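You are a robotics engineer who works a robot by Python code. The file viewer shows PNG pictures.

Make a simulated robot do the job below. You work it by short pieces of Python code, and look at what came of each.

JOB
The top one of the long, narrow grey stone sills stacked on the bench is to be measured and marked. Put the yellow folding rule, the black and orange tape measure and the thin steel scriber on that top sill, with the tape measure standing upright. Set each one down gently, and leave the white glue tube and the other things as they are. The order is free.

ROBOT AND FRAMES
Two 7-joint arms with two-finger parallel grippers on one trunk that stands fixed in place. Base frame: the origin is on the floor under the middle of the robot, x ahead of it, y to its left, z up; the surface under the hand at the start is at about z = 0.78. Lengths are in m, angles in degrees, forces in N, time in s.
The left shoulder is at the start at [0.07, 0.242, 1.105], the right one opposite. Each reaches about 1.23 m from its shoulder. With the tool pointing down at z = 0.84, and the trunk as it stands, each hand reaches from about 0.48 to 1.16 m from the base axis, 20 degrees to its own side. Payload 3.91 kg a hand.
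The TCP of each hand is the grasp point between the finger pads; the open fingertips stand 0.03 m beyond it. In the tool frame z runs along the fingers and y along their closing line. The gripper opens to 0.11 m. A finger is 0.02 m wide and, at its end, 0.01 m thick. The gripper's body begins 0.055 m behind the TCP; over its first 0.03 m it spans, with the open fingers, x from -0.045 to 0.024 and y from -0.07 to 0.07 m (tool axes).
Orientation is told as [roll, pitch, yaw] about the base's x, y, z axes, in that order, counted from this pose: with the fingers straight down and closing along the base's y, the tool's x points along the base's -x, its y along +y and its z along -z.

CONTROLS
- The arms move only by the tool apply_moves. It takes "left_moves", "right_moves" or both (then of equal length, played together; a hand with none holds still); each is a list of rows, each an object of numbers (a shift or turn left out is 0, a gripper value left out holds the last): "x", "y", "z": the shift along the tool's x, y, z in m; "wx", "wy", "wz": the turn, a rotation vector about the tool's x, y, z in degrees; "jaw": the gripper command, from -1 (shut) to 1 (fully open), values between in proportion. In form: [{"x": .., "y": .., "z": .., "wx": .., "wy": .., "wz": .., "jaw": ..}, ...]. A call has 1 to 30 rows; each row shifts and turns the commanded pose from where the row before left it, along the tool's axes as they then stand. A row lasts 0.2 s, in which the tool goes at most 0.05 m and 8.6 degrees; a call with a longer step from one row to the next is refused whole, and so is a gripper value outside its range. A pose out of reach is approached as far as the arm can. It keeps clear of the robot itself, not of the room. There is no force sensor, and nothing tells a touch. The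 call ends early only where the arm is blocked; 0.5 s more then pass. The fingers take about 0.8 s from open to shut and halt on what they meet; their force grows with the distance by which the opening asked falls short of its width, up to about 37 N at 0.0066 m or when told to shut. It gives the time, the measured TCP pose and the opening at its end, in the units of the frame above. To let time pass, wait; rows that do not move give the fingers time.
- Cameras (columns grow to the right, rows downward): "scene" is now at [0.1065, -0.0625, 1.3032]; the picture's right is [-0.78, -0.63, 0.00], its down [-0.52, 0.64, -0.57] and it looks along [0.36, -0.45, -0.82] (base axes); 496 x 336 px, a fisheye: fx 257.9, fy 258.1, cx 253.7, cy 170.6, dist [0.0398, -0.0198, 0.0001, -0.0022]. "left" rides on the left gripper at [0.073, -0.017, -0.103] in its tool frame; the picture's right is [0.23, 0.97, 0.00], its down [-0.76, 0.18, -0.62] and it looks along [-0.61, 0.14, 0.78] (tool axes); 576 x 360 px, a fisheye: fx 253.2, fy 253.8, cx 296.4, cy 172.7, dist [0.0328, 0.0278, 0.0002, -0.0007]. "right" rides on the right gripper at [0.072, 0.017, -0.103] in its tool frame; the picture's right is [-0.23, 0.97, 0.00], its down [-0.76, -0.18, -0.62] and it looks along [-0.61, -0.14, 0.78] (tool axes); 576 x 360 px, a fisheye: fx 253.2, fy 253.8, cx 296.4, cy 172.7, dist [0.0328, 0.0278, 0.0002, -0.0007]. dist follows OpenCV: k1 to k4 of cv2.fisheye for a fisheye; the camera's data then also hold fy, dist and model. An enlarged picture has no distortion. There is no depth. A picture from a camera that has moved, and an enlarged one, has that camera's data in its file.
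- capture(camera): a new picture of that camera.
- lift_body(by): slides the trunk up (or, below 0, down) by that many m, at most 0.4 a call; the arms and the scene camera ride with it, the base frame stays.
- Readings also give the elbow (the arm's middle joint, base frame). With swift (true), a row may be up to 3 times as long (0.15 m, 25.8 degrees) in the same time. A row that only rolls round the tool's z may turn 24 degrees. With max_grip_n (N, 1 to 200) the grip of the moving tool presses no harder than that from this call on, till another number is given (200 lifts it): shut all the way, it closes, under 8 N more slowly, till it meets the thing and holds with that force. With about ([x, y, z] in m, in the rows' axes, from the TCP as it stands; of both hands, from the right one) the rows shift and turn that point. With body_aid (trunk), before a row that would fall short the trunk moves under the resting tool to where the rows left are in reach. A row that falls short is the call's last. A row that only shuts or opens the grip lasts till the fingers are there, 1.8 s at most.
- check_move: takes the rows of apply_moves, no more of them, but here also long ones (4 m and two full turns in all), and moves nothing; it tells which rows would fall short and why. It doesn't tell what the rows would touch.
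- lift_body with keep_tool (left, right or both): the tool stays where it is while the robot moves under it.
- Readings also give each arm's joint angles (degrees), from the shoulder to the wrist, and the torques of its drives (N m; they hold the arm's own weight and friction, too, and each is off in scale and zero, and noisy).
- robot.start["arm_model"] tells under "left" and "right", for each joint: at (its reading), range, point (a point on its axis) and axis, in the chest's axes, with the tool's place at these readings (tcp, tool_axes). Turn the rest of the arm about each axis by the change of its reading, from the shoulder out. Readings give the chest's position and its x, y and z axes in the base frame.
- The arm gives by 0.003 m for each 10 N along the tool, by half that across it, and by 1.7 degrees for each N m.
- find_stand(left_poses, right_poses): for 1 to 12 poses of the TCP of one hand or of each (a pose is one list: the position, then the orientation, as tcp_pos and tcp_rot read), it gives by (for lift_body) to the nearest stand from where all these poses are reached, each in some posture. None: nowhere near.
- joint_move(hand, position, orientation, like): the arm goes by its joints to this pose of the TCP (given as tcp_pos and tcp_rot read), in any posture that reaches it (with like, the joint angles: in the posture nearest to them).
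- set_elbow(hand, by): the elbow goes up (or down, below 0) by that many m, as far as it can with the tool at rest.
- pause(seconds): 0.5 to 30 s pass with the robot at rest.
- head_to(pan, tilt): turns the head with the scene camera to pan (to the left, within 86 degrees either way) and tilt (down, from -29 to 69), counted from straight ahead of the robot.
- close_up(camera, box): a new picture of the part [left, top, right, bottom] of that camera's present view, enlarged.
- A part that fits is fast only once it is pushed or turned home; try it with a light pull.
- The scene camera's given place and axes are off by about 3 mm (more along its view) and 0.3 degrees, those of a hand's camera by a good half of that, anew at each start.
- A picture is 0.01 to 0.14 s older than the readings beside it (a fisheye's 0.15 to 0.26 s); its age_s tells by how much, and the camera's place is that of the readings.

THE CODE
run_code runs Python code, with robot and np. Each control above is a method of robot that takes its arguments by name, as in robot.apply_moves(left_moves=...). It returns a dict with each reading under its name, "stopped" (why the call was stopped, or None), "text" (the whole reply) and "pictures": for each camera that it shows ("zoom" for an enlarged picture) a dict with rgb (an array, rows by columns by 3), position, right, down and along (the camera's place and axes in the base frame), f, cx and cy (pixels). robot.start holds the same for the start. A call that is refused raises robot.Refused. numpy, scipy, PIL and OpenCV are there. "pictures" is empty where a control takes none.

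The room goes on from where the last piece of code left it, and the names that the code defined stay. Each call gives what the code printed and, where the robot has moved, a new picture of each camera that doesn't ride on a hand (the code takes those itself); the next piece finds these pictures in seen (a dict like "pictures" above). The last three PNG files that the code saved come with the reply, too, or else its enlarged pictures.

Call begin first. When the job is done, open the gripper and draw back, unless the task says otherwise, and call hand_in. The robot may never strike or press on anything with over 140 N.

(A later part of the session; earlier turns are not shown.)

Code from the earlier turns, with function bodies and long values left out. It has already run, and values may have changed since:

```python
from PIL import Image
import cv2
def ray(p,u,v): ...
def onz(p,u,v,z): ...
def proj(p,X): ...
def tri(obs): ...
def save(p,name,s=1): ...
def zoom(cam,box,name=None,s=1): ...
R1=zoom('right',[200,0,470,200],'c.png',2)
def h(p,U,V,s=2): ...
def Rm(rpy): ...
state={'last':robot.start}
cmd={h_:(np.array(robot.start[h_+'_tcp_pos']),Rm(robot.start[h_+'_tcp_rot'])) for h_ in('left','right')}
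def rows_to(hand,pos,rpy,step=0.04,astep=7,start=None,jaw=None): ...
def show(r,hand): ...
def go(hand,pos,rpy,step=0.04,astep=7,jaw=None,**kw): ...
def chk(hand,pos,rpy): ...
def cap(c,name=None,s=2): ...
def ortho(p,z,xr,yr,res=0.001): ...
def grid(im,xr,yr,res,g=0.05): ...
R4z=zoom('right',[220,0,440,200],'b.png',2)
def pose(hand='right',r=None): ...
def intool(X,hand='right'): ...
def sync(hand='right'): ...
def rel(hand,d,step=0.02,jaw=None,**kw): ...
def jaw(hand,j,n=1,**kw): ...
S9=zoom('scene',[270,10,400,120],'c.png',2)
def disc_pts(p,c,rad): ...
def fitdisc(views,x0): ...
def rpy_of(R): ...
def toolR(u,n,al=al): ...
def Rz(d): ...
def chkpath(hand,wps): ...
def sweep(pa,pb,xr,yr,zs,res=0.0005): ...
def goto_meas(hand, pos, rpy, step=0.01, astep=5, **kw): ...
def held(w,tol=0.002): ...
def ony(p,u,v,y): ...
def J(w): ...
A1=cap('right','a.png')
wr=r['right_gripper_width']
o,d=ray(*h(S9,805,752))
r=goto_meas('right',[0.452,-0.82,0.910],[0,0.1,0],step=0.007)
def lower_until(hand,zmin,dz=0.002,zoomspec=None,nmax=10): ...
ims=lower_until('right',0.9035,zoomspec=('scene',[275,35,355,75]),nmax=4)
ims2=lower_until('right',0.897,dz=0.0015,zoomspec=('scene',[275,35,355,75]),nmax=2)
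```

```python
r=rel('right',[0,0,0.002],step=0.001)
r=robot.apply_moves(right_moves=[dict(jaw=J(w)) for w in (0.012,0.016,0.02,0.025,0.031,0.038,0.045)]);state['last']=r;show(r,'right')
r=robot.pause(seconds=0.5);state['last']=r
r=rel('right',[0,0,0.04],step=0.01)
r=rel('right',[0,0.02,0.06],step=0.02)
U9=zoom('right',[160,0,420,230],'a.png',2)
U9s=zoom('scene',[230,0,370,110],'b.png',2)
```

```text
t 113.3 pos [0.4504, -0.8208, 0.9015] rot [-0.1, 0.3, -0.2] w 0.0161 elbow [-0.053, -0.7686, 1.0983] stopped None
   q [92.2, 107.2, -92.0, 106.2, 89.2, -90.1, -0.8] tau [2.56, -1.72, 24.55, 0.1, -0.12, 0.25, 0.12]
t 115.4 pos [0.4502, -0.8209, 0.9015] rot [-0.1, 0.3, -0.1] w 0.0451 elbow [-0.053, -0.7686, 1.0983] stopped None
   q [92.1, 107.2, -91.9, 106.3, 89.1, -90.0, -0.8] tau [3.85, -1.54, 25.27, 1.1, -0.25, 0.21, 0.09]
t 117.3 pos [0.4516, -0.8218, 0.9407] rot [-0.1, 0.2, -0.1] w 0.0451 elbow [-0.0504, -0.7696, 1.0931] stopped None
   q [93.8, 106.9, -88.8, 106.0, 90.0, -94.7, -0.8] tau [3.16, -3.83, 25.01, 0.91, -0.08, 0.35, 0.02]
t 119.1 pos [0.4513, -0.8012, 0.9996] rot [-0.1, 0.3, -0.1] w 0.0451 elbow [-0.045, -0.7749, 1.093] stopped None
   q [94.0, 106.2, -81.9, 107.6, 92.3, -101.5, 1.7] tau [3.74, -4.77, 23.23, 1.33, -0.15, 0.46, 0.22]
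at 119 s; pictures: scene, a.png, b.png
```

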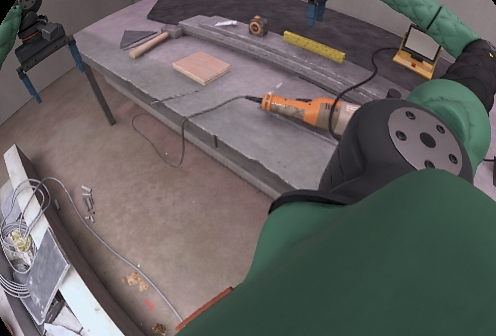

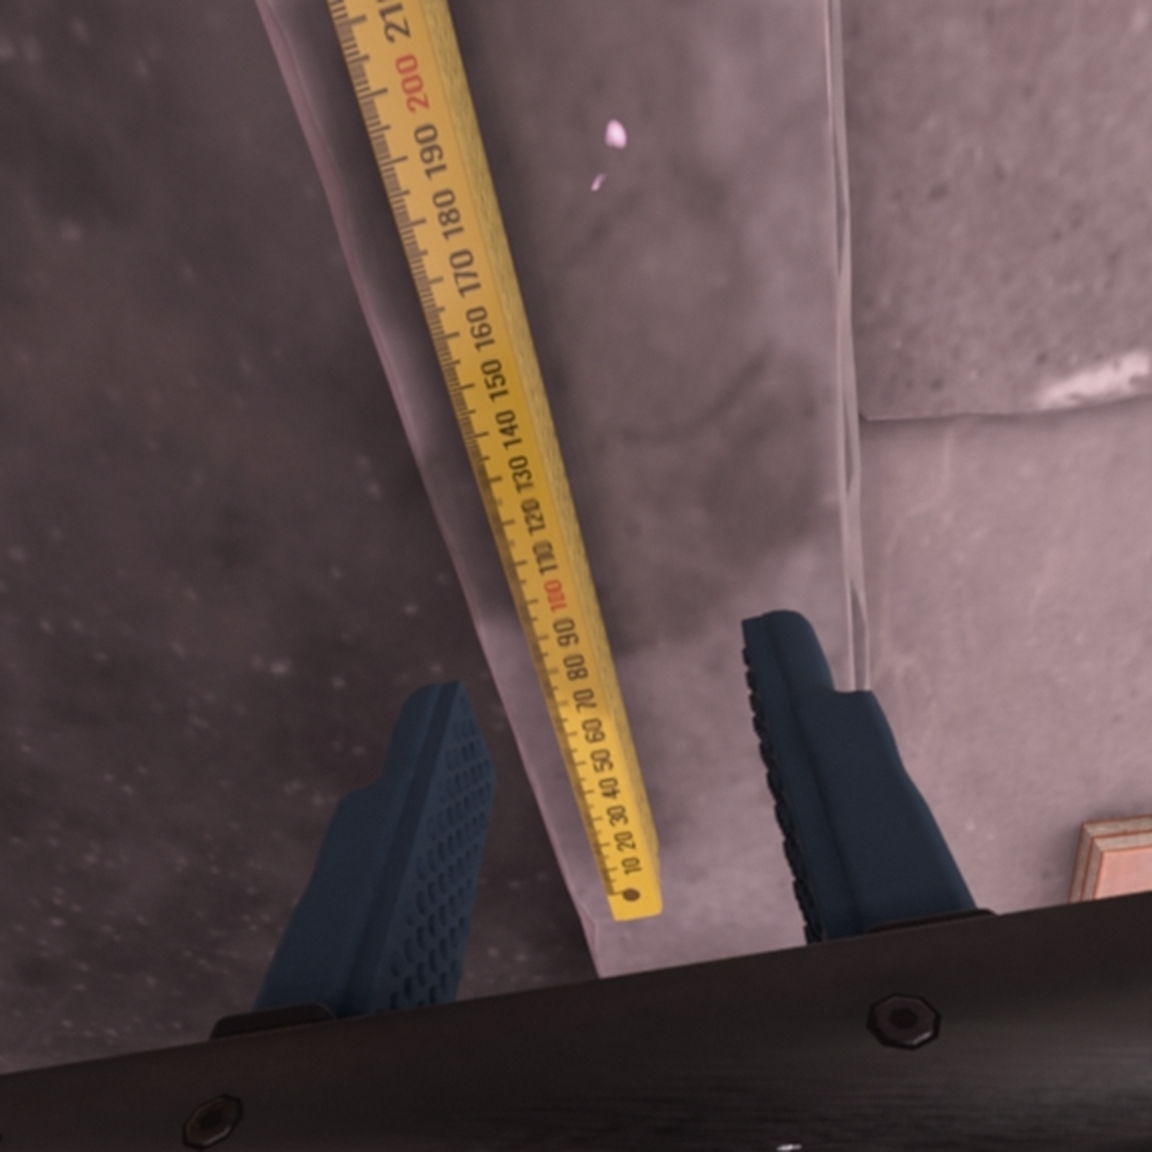

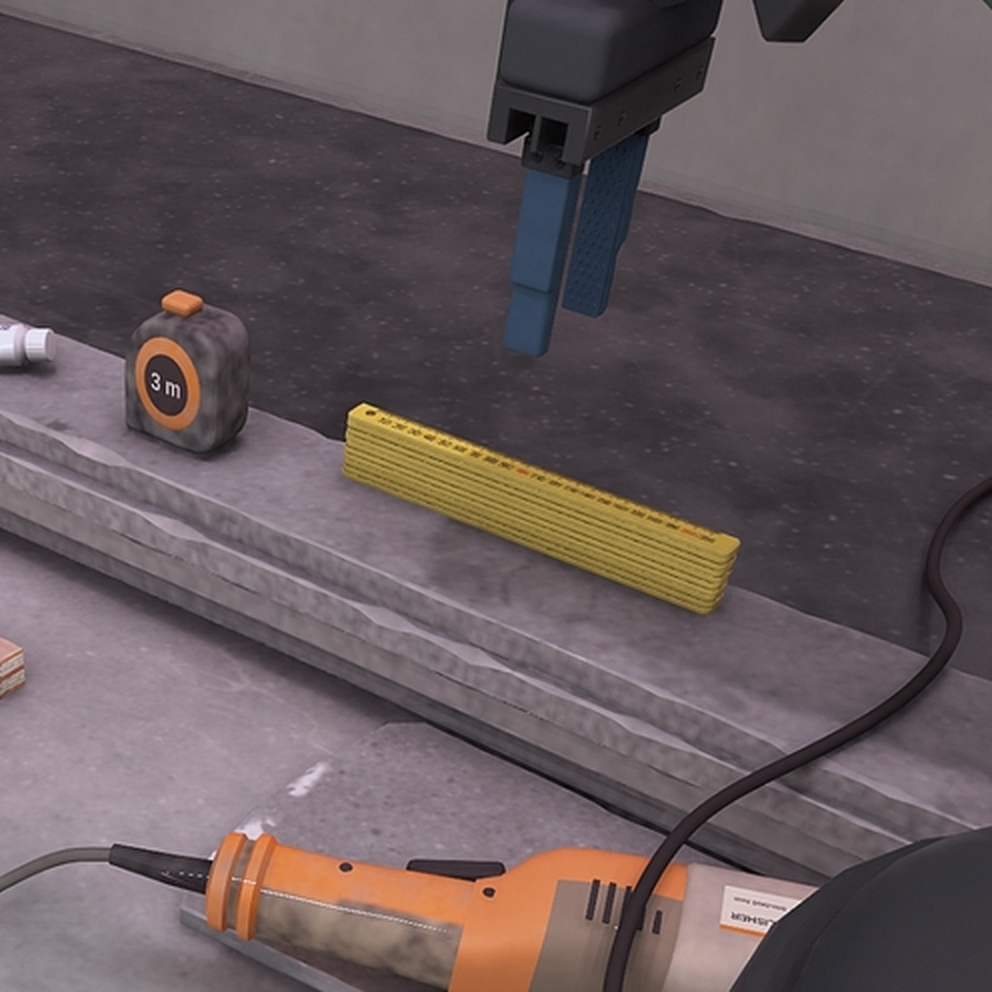

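```python
r=robot.lift_body(by=0.06);state['last']=r;show(r,'right');sync('right');sync('left')
chkpath('right',[([0.62,-0.6,1.02],[0,0,20]),([0.70,-0.41,0.92],[0,0,58.5]),([0.7115,-0.397,0.815],[0,0,58.5])])
r=go('right',[0.62,-0.6,1.02],[0,0,20],step=0.03,jaw=J(0.04))
r=go('right',[0.70,-0.415,0.92],[0,0,58.5],step=0.025)
r=robot.pause(seconds=0.5);state['last']=r;show(r,'right')
W1=zoom('right',[160,0,420,230],'a.png',2)
W1s=zoom('scene',[135,65,225,145],'b.png',2)
```

```text
t 120.4 pos [0.452, -0.8025, 1.0585] rot [-0.1, 0.3, -0.1] w 0.0451 elbow [-0.0467, -0.7718, 1.1507] stopped None
   q [94.5, 106.1, -82.0, 107.6, 92.3, -101.9, 1.7] tau [4.15, -3.4, 25.3, 2.11, -0.23, 0.09, 0.07]
6 every row is in reach
t 122.7 pos [0.6186, -0.599, 1.0245] rot [0.3, -0.1, 19.9] w 0.0401 elbow [0.1443, -0.7785, 1.166] stopped None
   q [88.5, 85.9, -81.5, 111.7, 92.3, -96.1, 6.1] tau [15.42, 3.61, 24.45, 0.44, -0.18, 0.47, 0.0]
t 124.9 pos [0.7035, -0.4118, 0.9259] rot [0.3, 0.0, 58.6] w 0.0401 elbow [0.3078, -0.7292, 1.1385] stopped None
   q [86.7, 67.8, -89.4, 111.9, 87.6, -87.9, -14.5] tau [24.44, 4.06, 25.08, 1.72, -0.55, 0.4, -0.07]
t 125.4 pos [0.7038, -0.4116, 0.9258] rot [0.3, -0.1, 58.5] w 0.0401 elbow [0.3078, -0.7292, 1.1385] stopped None
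   q [86.6, 67.8, -89.3, 111.9, 87.6, -87.9, -14.5] tau [23.5, 3.61, 24.69, 3.57, -0.22, 0.2, 0.19]
at 125 s; pictures: scene, a.png, b.png
```

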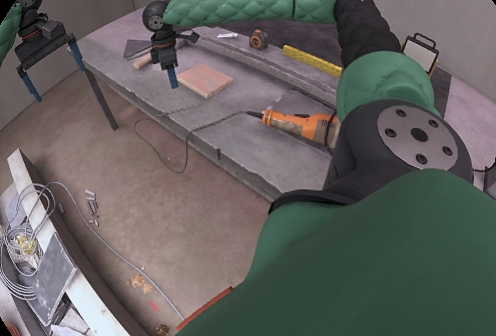

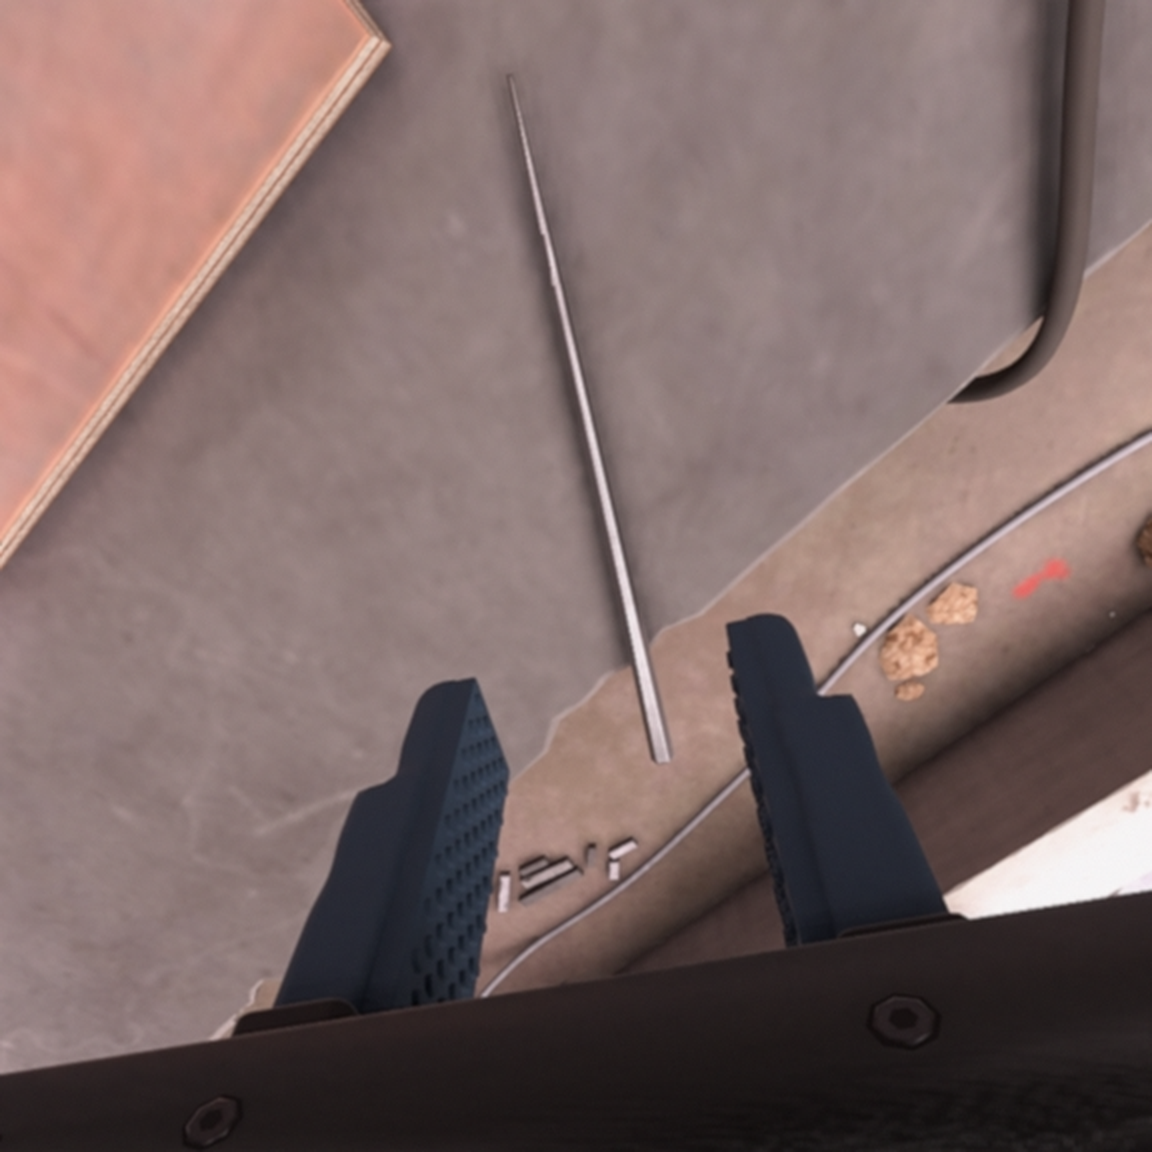

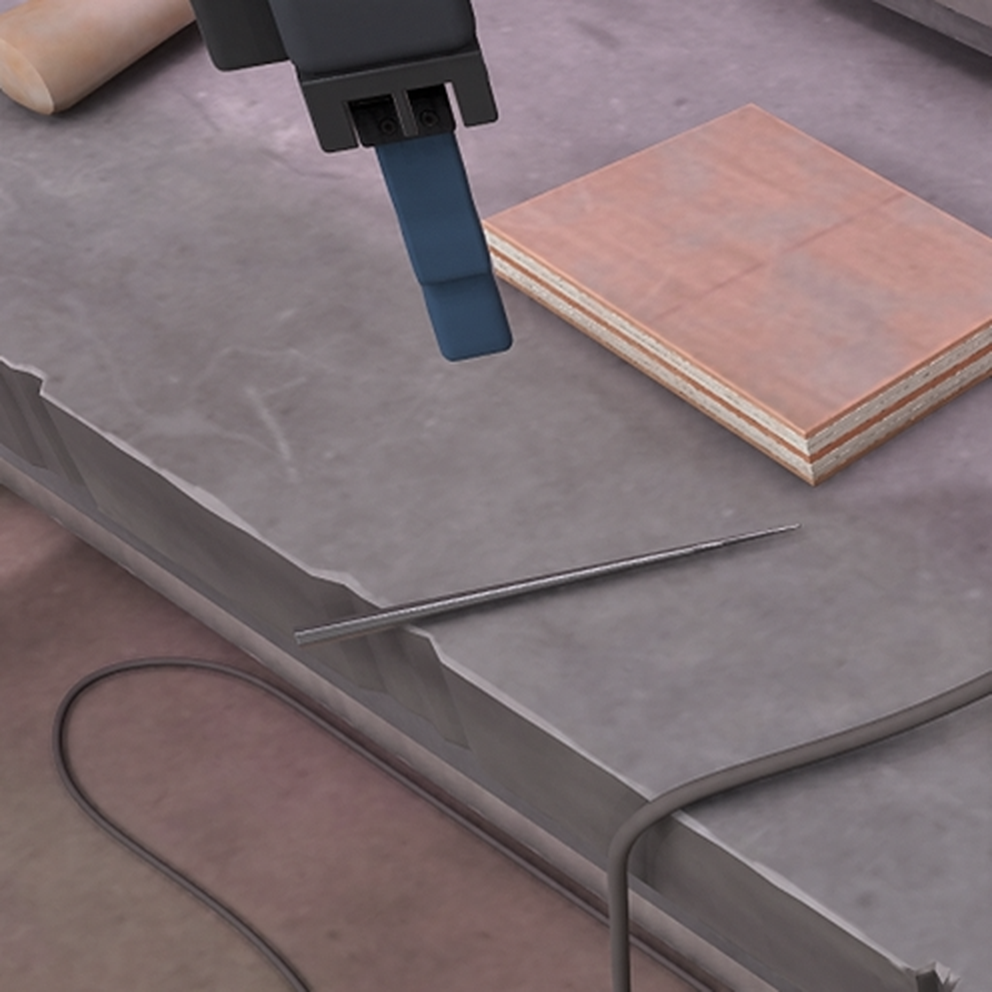

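```python
X,e=tri([h(R1,699,458),h(R4z,424,780),h(W1,510,74),h(W1s,801,525)]);print('tip',X,e,intool(X))
X,e=tri([h(R1,976,571),h(R4z,861,918),h(W1,662,761),h(W1s,297,637)]);print('end',X,e,intool(X))
for a in [(510,74),(662,761),(652,761),(672,761),(597,500),(615,500)]: X=onz(*h(W1,*a),0.785);print(a,X,intool(X))
r=goto_meas('right',[0.7115,-0.397,0.85],[0,0,58.5],step=0.015,jaw=J(0.03))
r=robot.pause(seconds=0.5);state['last']=r;show(r,'right')
W2=zoom('right',[160,0,420,230],'a.png',2)
```

```text
tip [ 0.6568 -0.4866  0.7868] [0.0003, 0.0027, 0.0016, 0.0012] [0.0887 0.0002 0.1389]
end [ 0.748  -0.3401  0.7867] [0.001, 0.0018, 0.0024, 0.0005] [-0.0838 -0.0011  0.1393]
(510, 74) [ 0.6579 -0.4879  0.785 ] [ 0.0893 -0.0015  0.1406]
(662, 761) [ 0.7498 -0.3415  0.785 ] [-0.0836 -0.0033  0.1409]
(652, 761) [ 0.7521 -0.3438  0.785 ] [-0.0828 -0.0065  0.1409]
(672, 761) [ 0.7475 -0.3392  0.785 ] [-0.0843 -0.0001  0.1409]
(597, 500) [ 0.7061 -0.4147  0.785 ] [ 0.0017 -0.0043  0.1408]
(615, 500) [ 0.7026 -0.4113  0.785 ] [0.0006 0.0004 0.1408]
t 127.7 pos [0.7106, -0.3994, 0.8495] rot [-0.1, 0.0, 58.6] w 0.03 elbow [0.324, -0.7188, 1.1176] stopped None
   q [82.8, 65.6, -92.8, 110.4, 83.2, -82.0, -13.2] tau [23.83, 3.52, 25.0, 3.12, 0.19, 0.39, -0.14]
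t 128.2 pos [0.7106, -0.3993, 0.8494] rot [-0.1, 0.0, 58.6] w 0.03 elbow [0.324, -0.7188, 1.1176] stopped None
   q [82.8, 65.6, -92.8, 110.4, 83.2, -82.0, -13.2] tau [23.62, 5.52, 23.57, 4.59, -0.15, 0.22, -0.16]
at 128 s; pictures: scene, a.png
```

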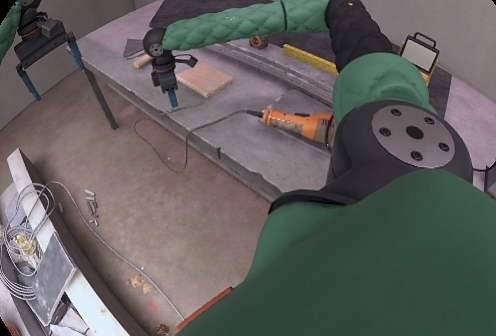

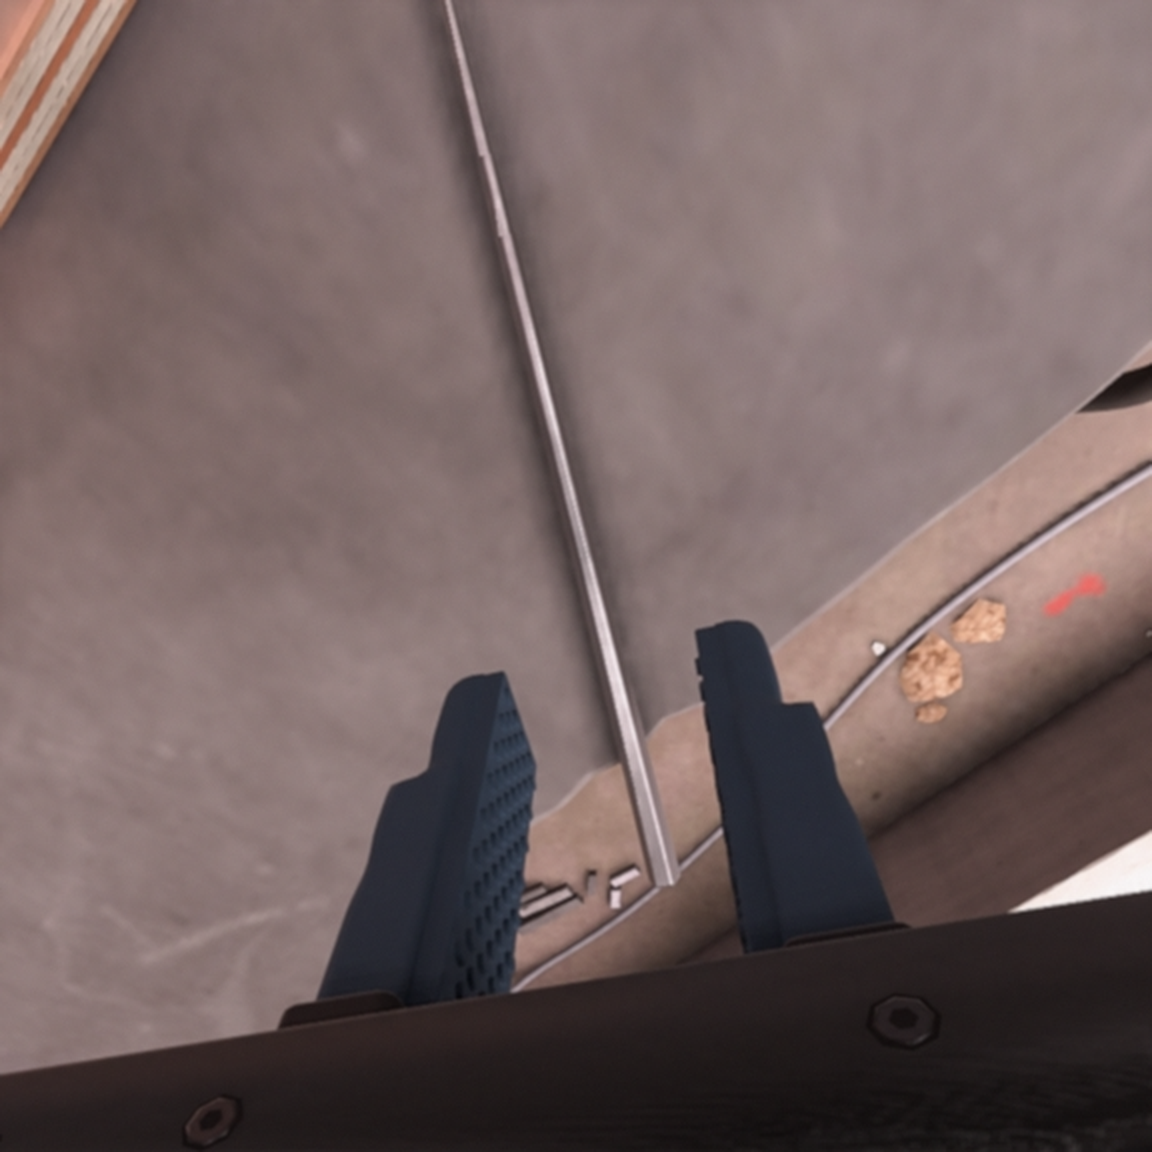

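```python
for a in [(449,0),(506,236),(576,520),(601,520),(667,884)]: X=onz(*h(W2,*a),0.785);print(a,X,intool(X))
for a in [(563,520),(586,520)]: X=onz(*h(W2,*a),0.785);print(a,X,intool(X))
for a in [(503,672),(537,770),(696,630)]: print('finger',a,intool(onz(*h(W2,*a),0.8194)))
B=onz(*h(W2,667,884),0.7855);T=onz(*h(W2,449,0),0.784)
ax=(B-T);ax[2]=0;ax/=np.linalg.norm(ax);yaw_s=np.degrees(np.arctan2(ax[1],ax[0]));print(yaw_s)
G=B-0.061*ax-0.001*pose()[1][:,1];print(G)
r=goto_meas('right',[G[0],G[1],0.822],[0,0,yaw_s],step=0.007,jaw=J(0.022))
r=robot.pause(seconds=0.5);state['last']=r;show(r,'right')
W3=zoom('right',[240,60,360,170],'a.png',2)
W3s=zoom('scene',[155,85,205,125],'b.png',2)
```

```text
(449, 0) [ 0.6611 -0.4786  0.785 ] [0.0934 0.0011 0.0644]
(506, 236) [ 0.6756 -0.4555  0.785 ] [0.0662 0.0007 0.0644]
(576, 520) [ 0.6992 -0.4176  0.785 ] [0.0215 0.0003 0.0644]
(601, 520) [ 0.6959 -0.4143  0.785 ] [0.0205 0.0048 0.0644]
(667, 884) [ 0.7475 -0.3395  0.785 ] [-0.0702 -0.0002  0.0644]
(563, 520) [ 0.701  -0.4193  0.785 ] [ 0.0221 -0.0021  0.0644]
(586, 520) [ 0.6979 -0.4163  0.785 ] [0.0211 0.0021 0.0644]
finger (503, 672) [ 0.0109 -0.0139  0.03  ]
finger (537, 770) [-0.009  -0.0138  0.03  ]
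finger (696, 630) [0.0109 0.0184 0.03  ]
58.21742224827213
[ 0.7159 -0.3922  0.7855]
t 129.6 pos [0.7149, -0.3909, 0.8202] rot [0.2, -0.1, 58.0] w 0.0221 elbow [0.3344, -0.7118, 1.1093] stopped None
   q [80.7, 64.3, -93.1, 109.2, 81.9, -80.2, -12.3] tau [25.04, 7.83, 24.62, 4.22, -0.13, 0.2, 0.01]
t 130.1 pos [0.7148, -0.391, 0.8205] rot [0.2, -0.1, 58.0] w 0.0221 elbow [0.3344, -0.7118, 1.1093] stopped None
   q [80.7, 64.3, -93.1, 109.2, 81.8, -80.2, -12.4] tau [24.79, 6.99, 24.27, 4.24, -0.14, 0.18, -0.18]
at 130 s; pictures: scene, a.png, b.png
```

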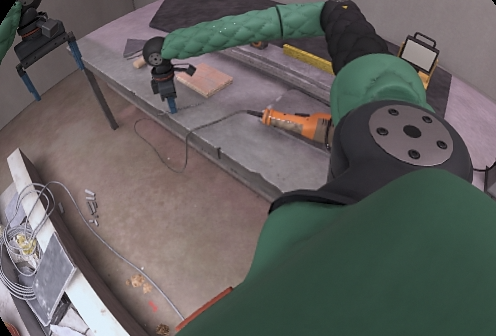

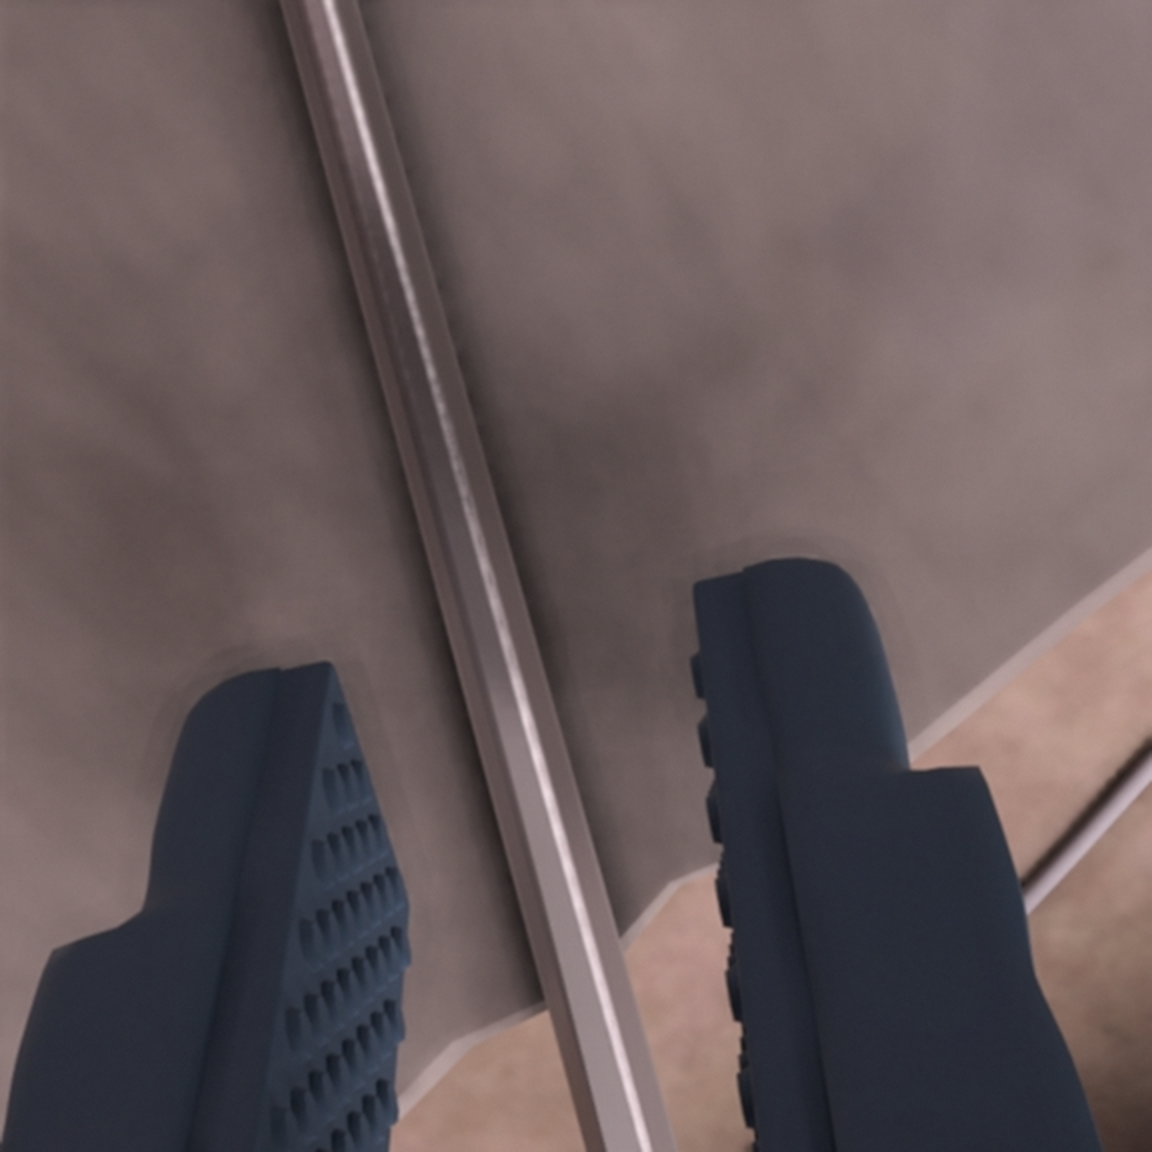

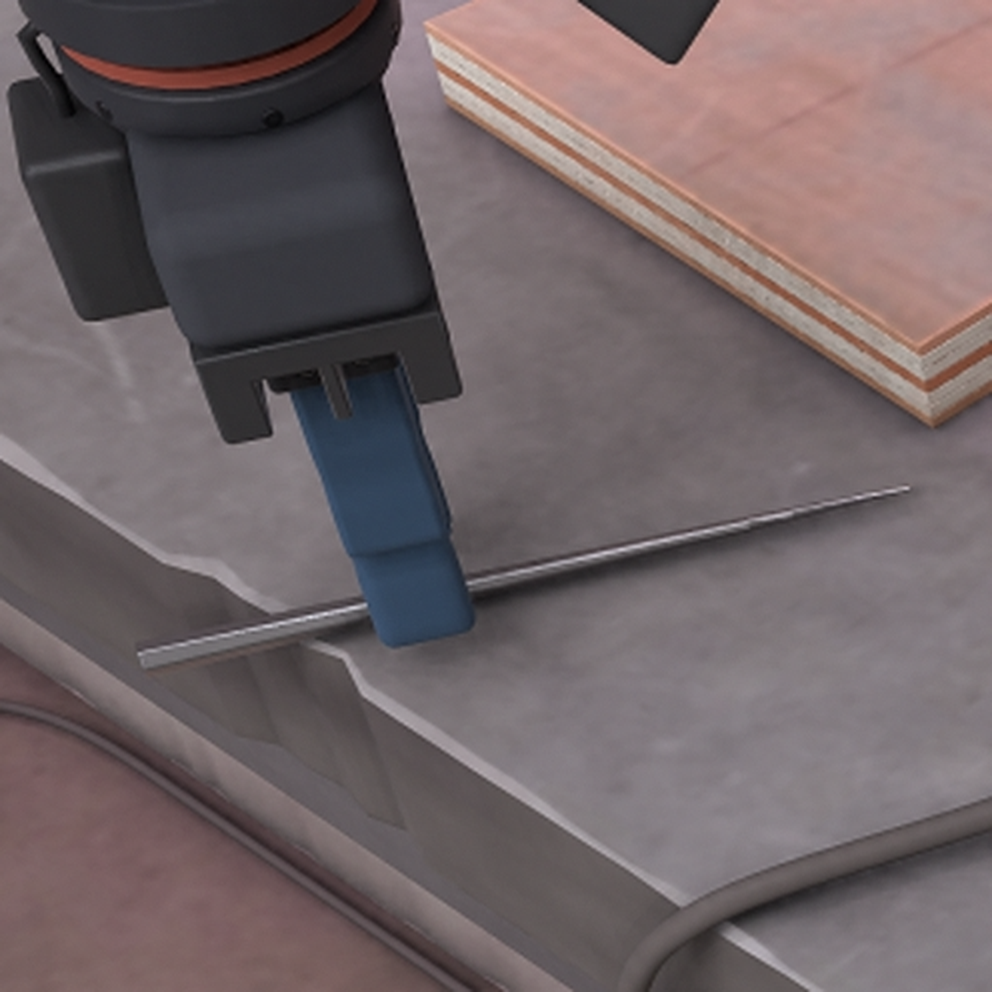

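```python
def offs(p,pts,z): return [intool(onz(*h(p,*a),z)) for a in pts]
print(offs(W3,[(450,640),(538,640)],0.785),offs(W3,[(331,662),(695,583)],pose()[0][2]-0.03))
yv=pose()[1][:,1]
so=np.mean([v[1] for v in offs(W3,[(450,640),(538,640)],0.785)])-np.mean([v[1] for v in offs(W3,[(331,662),(695,583)],pose()[0][2]-0.03)])
print(so)
r=rel('right',so*yv+[0,0,-0.003],step=0.002)
ims=lower_until('right',0.8105,dz=0.0015,zoomspec=('right',[240,60,360,170]),nmax=6)
save(ims[-1],'a.png',2)
W4s=zoom('scene',[155,85,205,125],'b.png',2)
```

```text
[array([ 0.0074, -0.0054,  0.0355]), array([0.0061, 0.0004, 0.0355])] [array([ 0.0102, -0.0124,  0.0299]), array([0.0103, 0.0116, 0.03  ])]
-0.0020808458523199303
t 130.8 pos [0.7149, -0.3937, 0.8183] rot [0.2, -0.1, 58.0] w 0.0221 elbow [0.3366, -0.7147, 1.1079] stopped None
   q [80.5, 64.2, -93.2, 108.9, 81.7, -80.0, -12.6] tau [24.86, 6.76, 24.42, 4.91, -0.17, 0.05, 0.09]
t 131.5 pos [0.7142, -0.3914, 0.8156] rot [0.2, -0.1, 58.0] w 0.0221 elbow [0.335, -0.7116, 1.1058] stopped None
   q [80.3, 64.2, -93.2, 108.9, 81.6, -79.9, -12.5] tau [25.97, 6.81, 23.44, 4.5, -0.34, 0.26, -0.07]
   lag -0.0012
t 132.3 pos [0.7143, -0.3936, 0.8147] rot [0.2, -0.1, 58.0] w 0.0221 elbow [0.334, -0.7123, 1.103] stopped None
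   q [80.2, 64.3, -93.2, 108.9, 81.5, -79.8, -12.5] tau [26.06, 8.56, 24.72, 2.36, -0.19, 0.31, -0.04]
   lag -0.0006
t 132.8 pos [0.7155, -0.3932, 0.8148] rot [0.2, -0.1, 58.0] w 0.0221 elbow [0.3341, -0.7124, 1.1033] stopped None
   q [80.2, 64.2, -93.2, 108.8, 81.5, -79.7, -12.6] tau [24.83, 5.91, 23.15, 3.42, -0.19, 0.35, -0.05]
   lag 0.0010
t 133.4 pos [0.7158, -0.3947, 0.8122] rot [0.2, -0.1, 58.0] w 0.0221 elbow [0.3368, -0.7116, 1.1027] stopped None
   q [80.0, 64.2, -93.3, 108.7, 81.4, -79.6, -12.6] tau [25.21, 6.05, 23.74, 3.46, -0.32, 0.48, 0.24]
   lag -0.0001
t 133.9 pos [0.716, -0.3929, 0.8117] rot [0.2, -0.1, 58.0] w 0.0221 elbow [0.3358, -0.7115, 1.1017] stopped None
   q [80.0, 64.1, -93.3, 108.6, 81.3, -79.5, -12.6] tau [25.62, 5.9, 24.27, 3.68, -0.41, 0.41, -0.16]
   lag 0.0009
t 134.6 pos [0.7154, -0.3932, 0.8097] rot [0.1, -0.1, 58.0] w 0.022 elbow [0.3358, -0.7115, 1.1017] stopped None
   q [79.9, 64.1, -93.3, 108.6, 81.2, -79.5, -12.5] tau [24.2, 7.5, 22.45, 2.98, -0.35, 0.51, 0.2]
   lag 0.0004
at 135 s; pictures: scene, a.png, b.png
```

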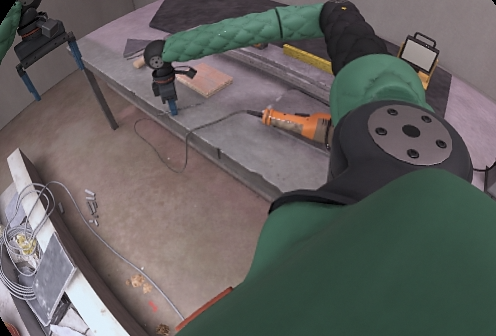

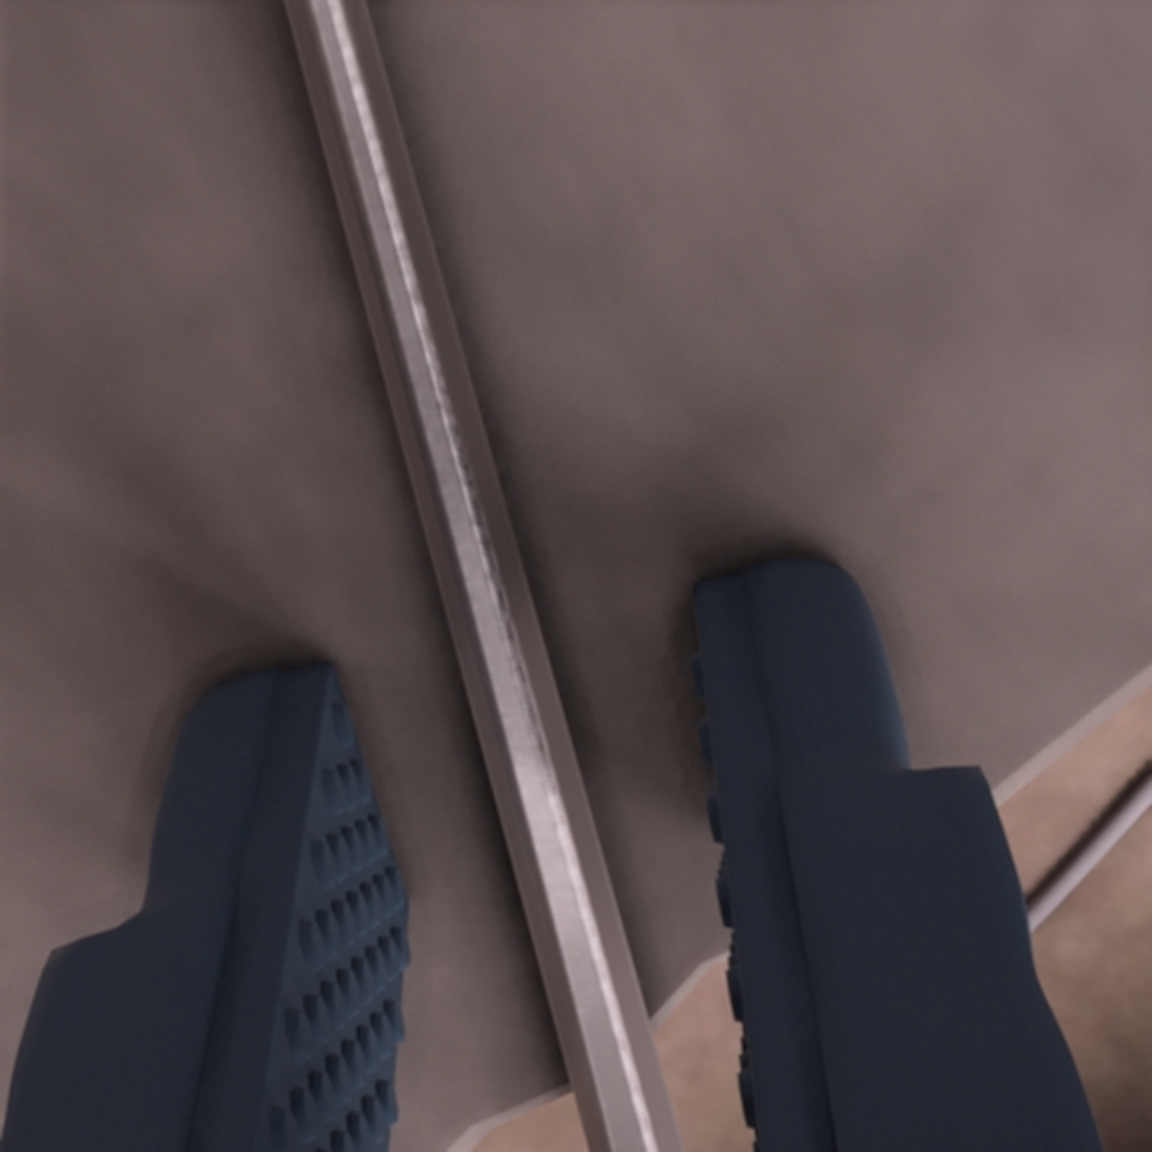

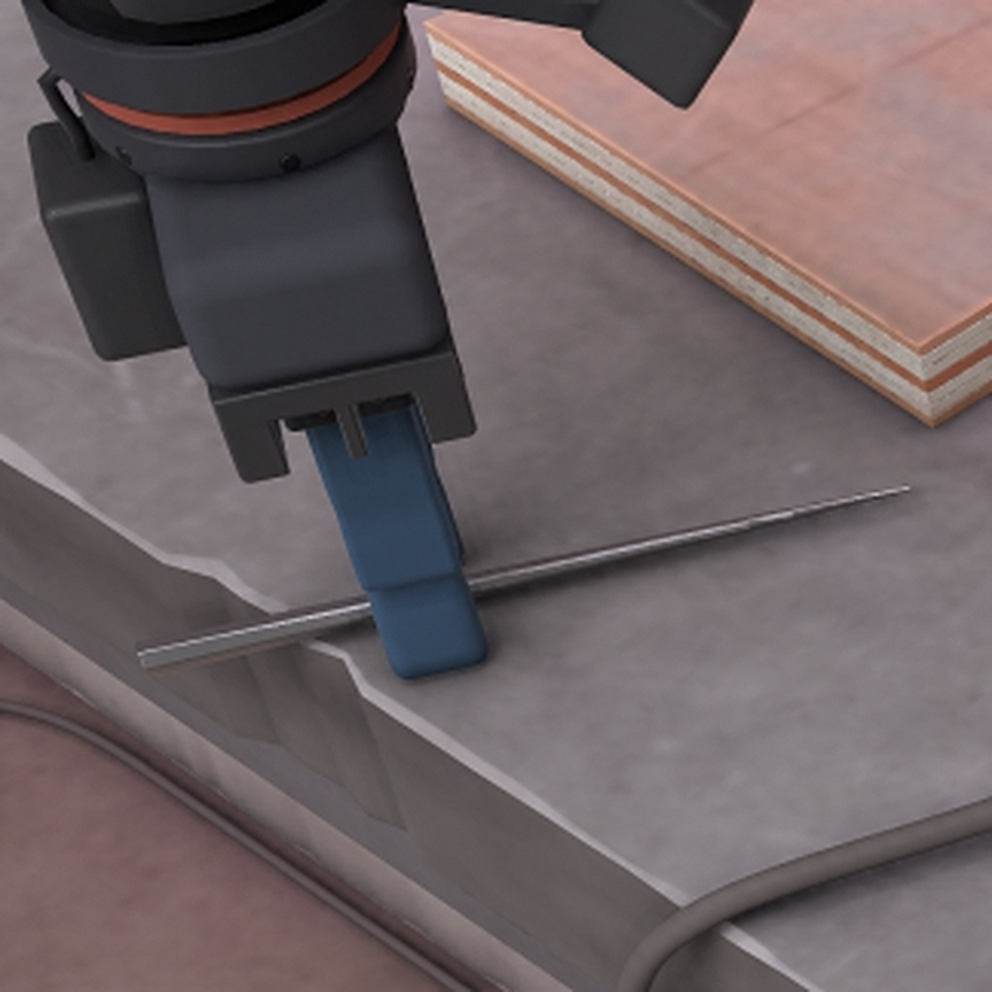

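```python
r=robot.pause(seconds=0.5);state['last']=r;show(r,'right')
a=zoom('right',[240,60,360,170]);sa=zoom('scene',[165,100,185,120])
r=rel('right',[0,0,-0.0015],step=0.00075)
r=robot.pause(seconds=0.5);state['last']=r;show(r,'right')
b=zoom('right',[240,60,360,170]);sb=zoom('scene',[165,100,185,120])
def shift(a,b,box):
    g=lambda p:cv2.cvtColor(p['rgb'],cv2.COLOR_RGB2GRAY).astype('f')[box[1]:box[3],box[0]:box[2]]
    w=np.eye(2,3,dtype='f')
    _,w=cv2.findTransformECC(g(a),g(b),w,cv2.MOTION_TRANSLATION,(3,100,1e-6),None,3);return w[:,2]
box=(520,320,576,450)
print([shift(ims[i],ims[i+1],(300,440,350,530)) for i in range(len(ims)-1)],shift(ims[-1],a,(300,440,350,530)),shift(a,b,(300,440,350,530)))
Image.fromarray(np.hstack([sa['rgb'],sb['rgb']])).save('a.png')
print(cmd['right'][0])
```

```text
t 135.1 pos [0.7154, -0.3933, 0.8097] rot [0.1, -0.1, 58.0] w 0.022 elbow [0.3358, -0.7115, 1.1017] stopped None
   q [79.9, 64.1, -93.3, 108.6, 81.3, -79.5, -12.6] tau [24.61, 6.44, 22.25, 2.5, -0.39, 0.23, -0.09]
t 135.7 pos [0.7153, -0.3932, 0.8097] rot [0.1, -0.1, 58.0] w 0.0222 elbow [0.3358, -0.7115, 1.1017] stopped None
   q [79.9, 64.0, -93.3, 108.5, 81.2, -79.5, -12.6] tau [22.2, 6.2, 20.22, 1.38, -0.73, 0.51, -0.11]
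t 136.2 pos [0.7153, -0.3932, 0.8097] rot [0.1, -0.1, 58.0] w 0.0222 elbow [0.336, -0.7103, 1.1015] stopped None
   q [79.9, 64.0, -93.3, 108.5, 81.3, -79.5, -12.6] tau [22.86, 5.71, 19.99, 2.79, -0.62, 0.79, 0.02]
[array([-4.3622, 10.2936], dtype=float32), array([ 1.8825, -0.2793], dtype=float32), array([3.2658, 3.0758], dtype=float32), array([1.3242, 5.6285], dtype=float32), array([-0.6252,  3.6786], dtype=float32)] [ 0.4943 -0.2266] [-0.6646  0.3641]
[ 0.7148 -0.3944  0.8033]
at 136 s; pictures: scene, a.png
```

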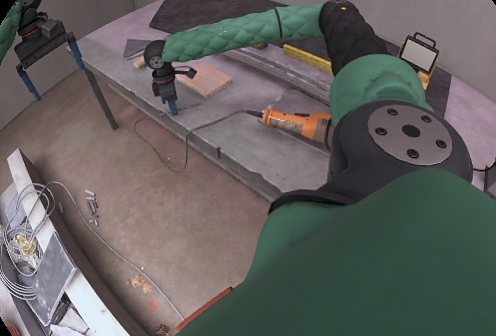

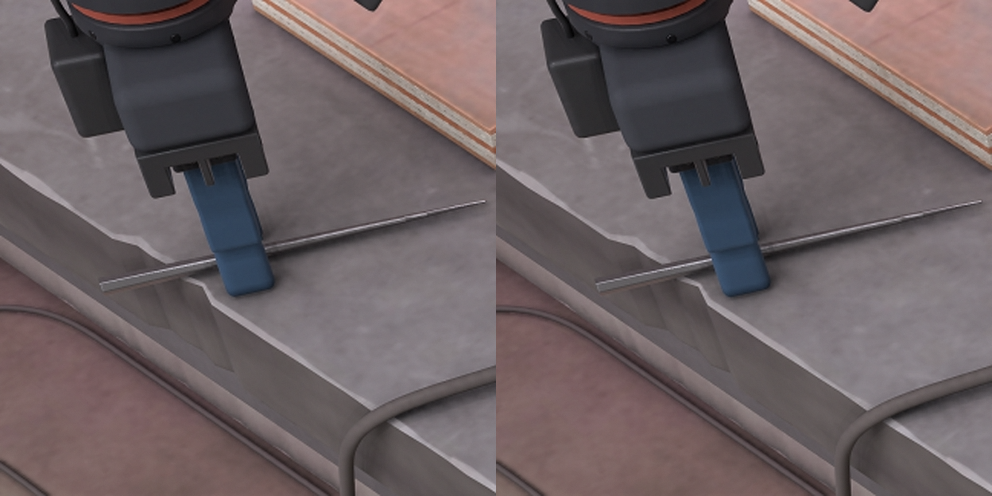

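```python
so=np.mean([v[1] for v in offs(b,[(455,640),(545,640)],0.7825)])-np.mean([v[1] for v in offs(b,[(331,662),(695,583)],pose()[0][2]-0.03)]);print(so)
r=rel('right',np.clip(so,-0.001,0.001)*yv+[0,0,0.0023],step=0.001)
r=robot.apply_moves(right_moves=[dict(jaw=J(w)) for w in (0.018,0.014,0.01,0.007,0.004,0.001,0,0)]);state['last']=r;show(r,'right')
r=robot.pause(seconds=0.5);state['last']=r;show(r,'right')
scr_grasp=pose();ws=r['right_gripper_width']
W5=zoom('right',[160,0,420,230],'a.png',2)
r=rel('right',[0,0,0.01],step=0.003)
r=robot.pause(seconds=0.5);state['last']=r;show(r,'right')
W6=zoom('right',[160,0,420,230],'b.png',2)
W6s=zoom('scene',[155,85,205,125],'c.png',2)
```

```text
-0.0006050849387773311
t 137.1 pos [0.716, -0.3937, 0.811] rot [0.2, 0.0, 58.2] w 0.0223 elbow [0.3358, -0.7151, 1.1039] stopped None
   q [79.9, 64.1, -93.2, 108.4, 81.4, -79.6, -12.8] tau [25.22, 8.99, 24.72, 2.06, -0.58, 0.56, -0.03]
t 139.2 pos [0.7157, -0.3941, 0.8114] rot [-0.1, -0.1, 58.0] w 0.0065 elbow [0.3373, -0.7139, 1.1052] stopped None
   q [79.8, 64.2, -93.1, 108.5, 81.2, -79.3, -12.8] tau [22.8, 9.1, 21.57, 4.92, -0.33, 0.17, 0.19]
t 139.7 pos [0.7157, -0.3941, 0.8114] rot [-0.1, -0.1, 58.0] w 0.0065 elbow [0.3373, -0.7139, 1.1052] stopped None
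   q [79.8, 64.2, -93.1, 108.5, 81.2, -79.3, -12.8] tau [25.7, 8.4, 23.04, 3.72, -0.32, 0.21, -0.02]
t 140.8 pos [0.7149, -0.3943, 0.8194] rot [0.0, -0.2, 58.0] w 0.0065 elbow [0.3326, -0.7144, 1.1045] stopped None
   q [80.2, 64.5, -92.6, 109.0, 81.7, -80.1, -12.8] tau [24.84, 7.11, 24.34, 5.52, -0.31, 0.19, 0.17]
t 141.3 pos [0.7149, -0.3943, 0.8192] rot [-0.1, -0.2, 58.0] w 0.0065 elbow [0.3278, -0.7137, 1.1081] stopped None
   q [80.2, 64.5, -92.6, 109.0, 81.6, -80.1, -12.8] tau [25.76, 6.05, 22.97, 5.67, -0.36, 0.05, -0.13]
at 141 s; pictures: scene, a.png, b.png, c.png
```

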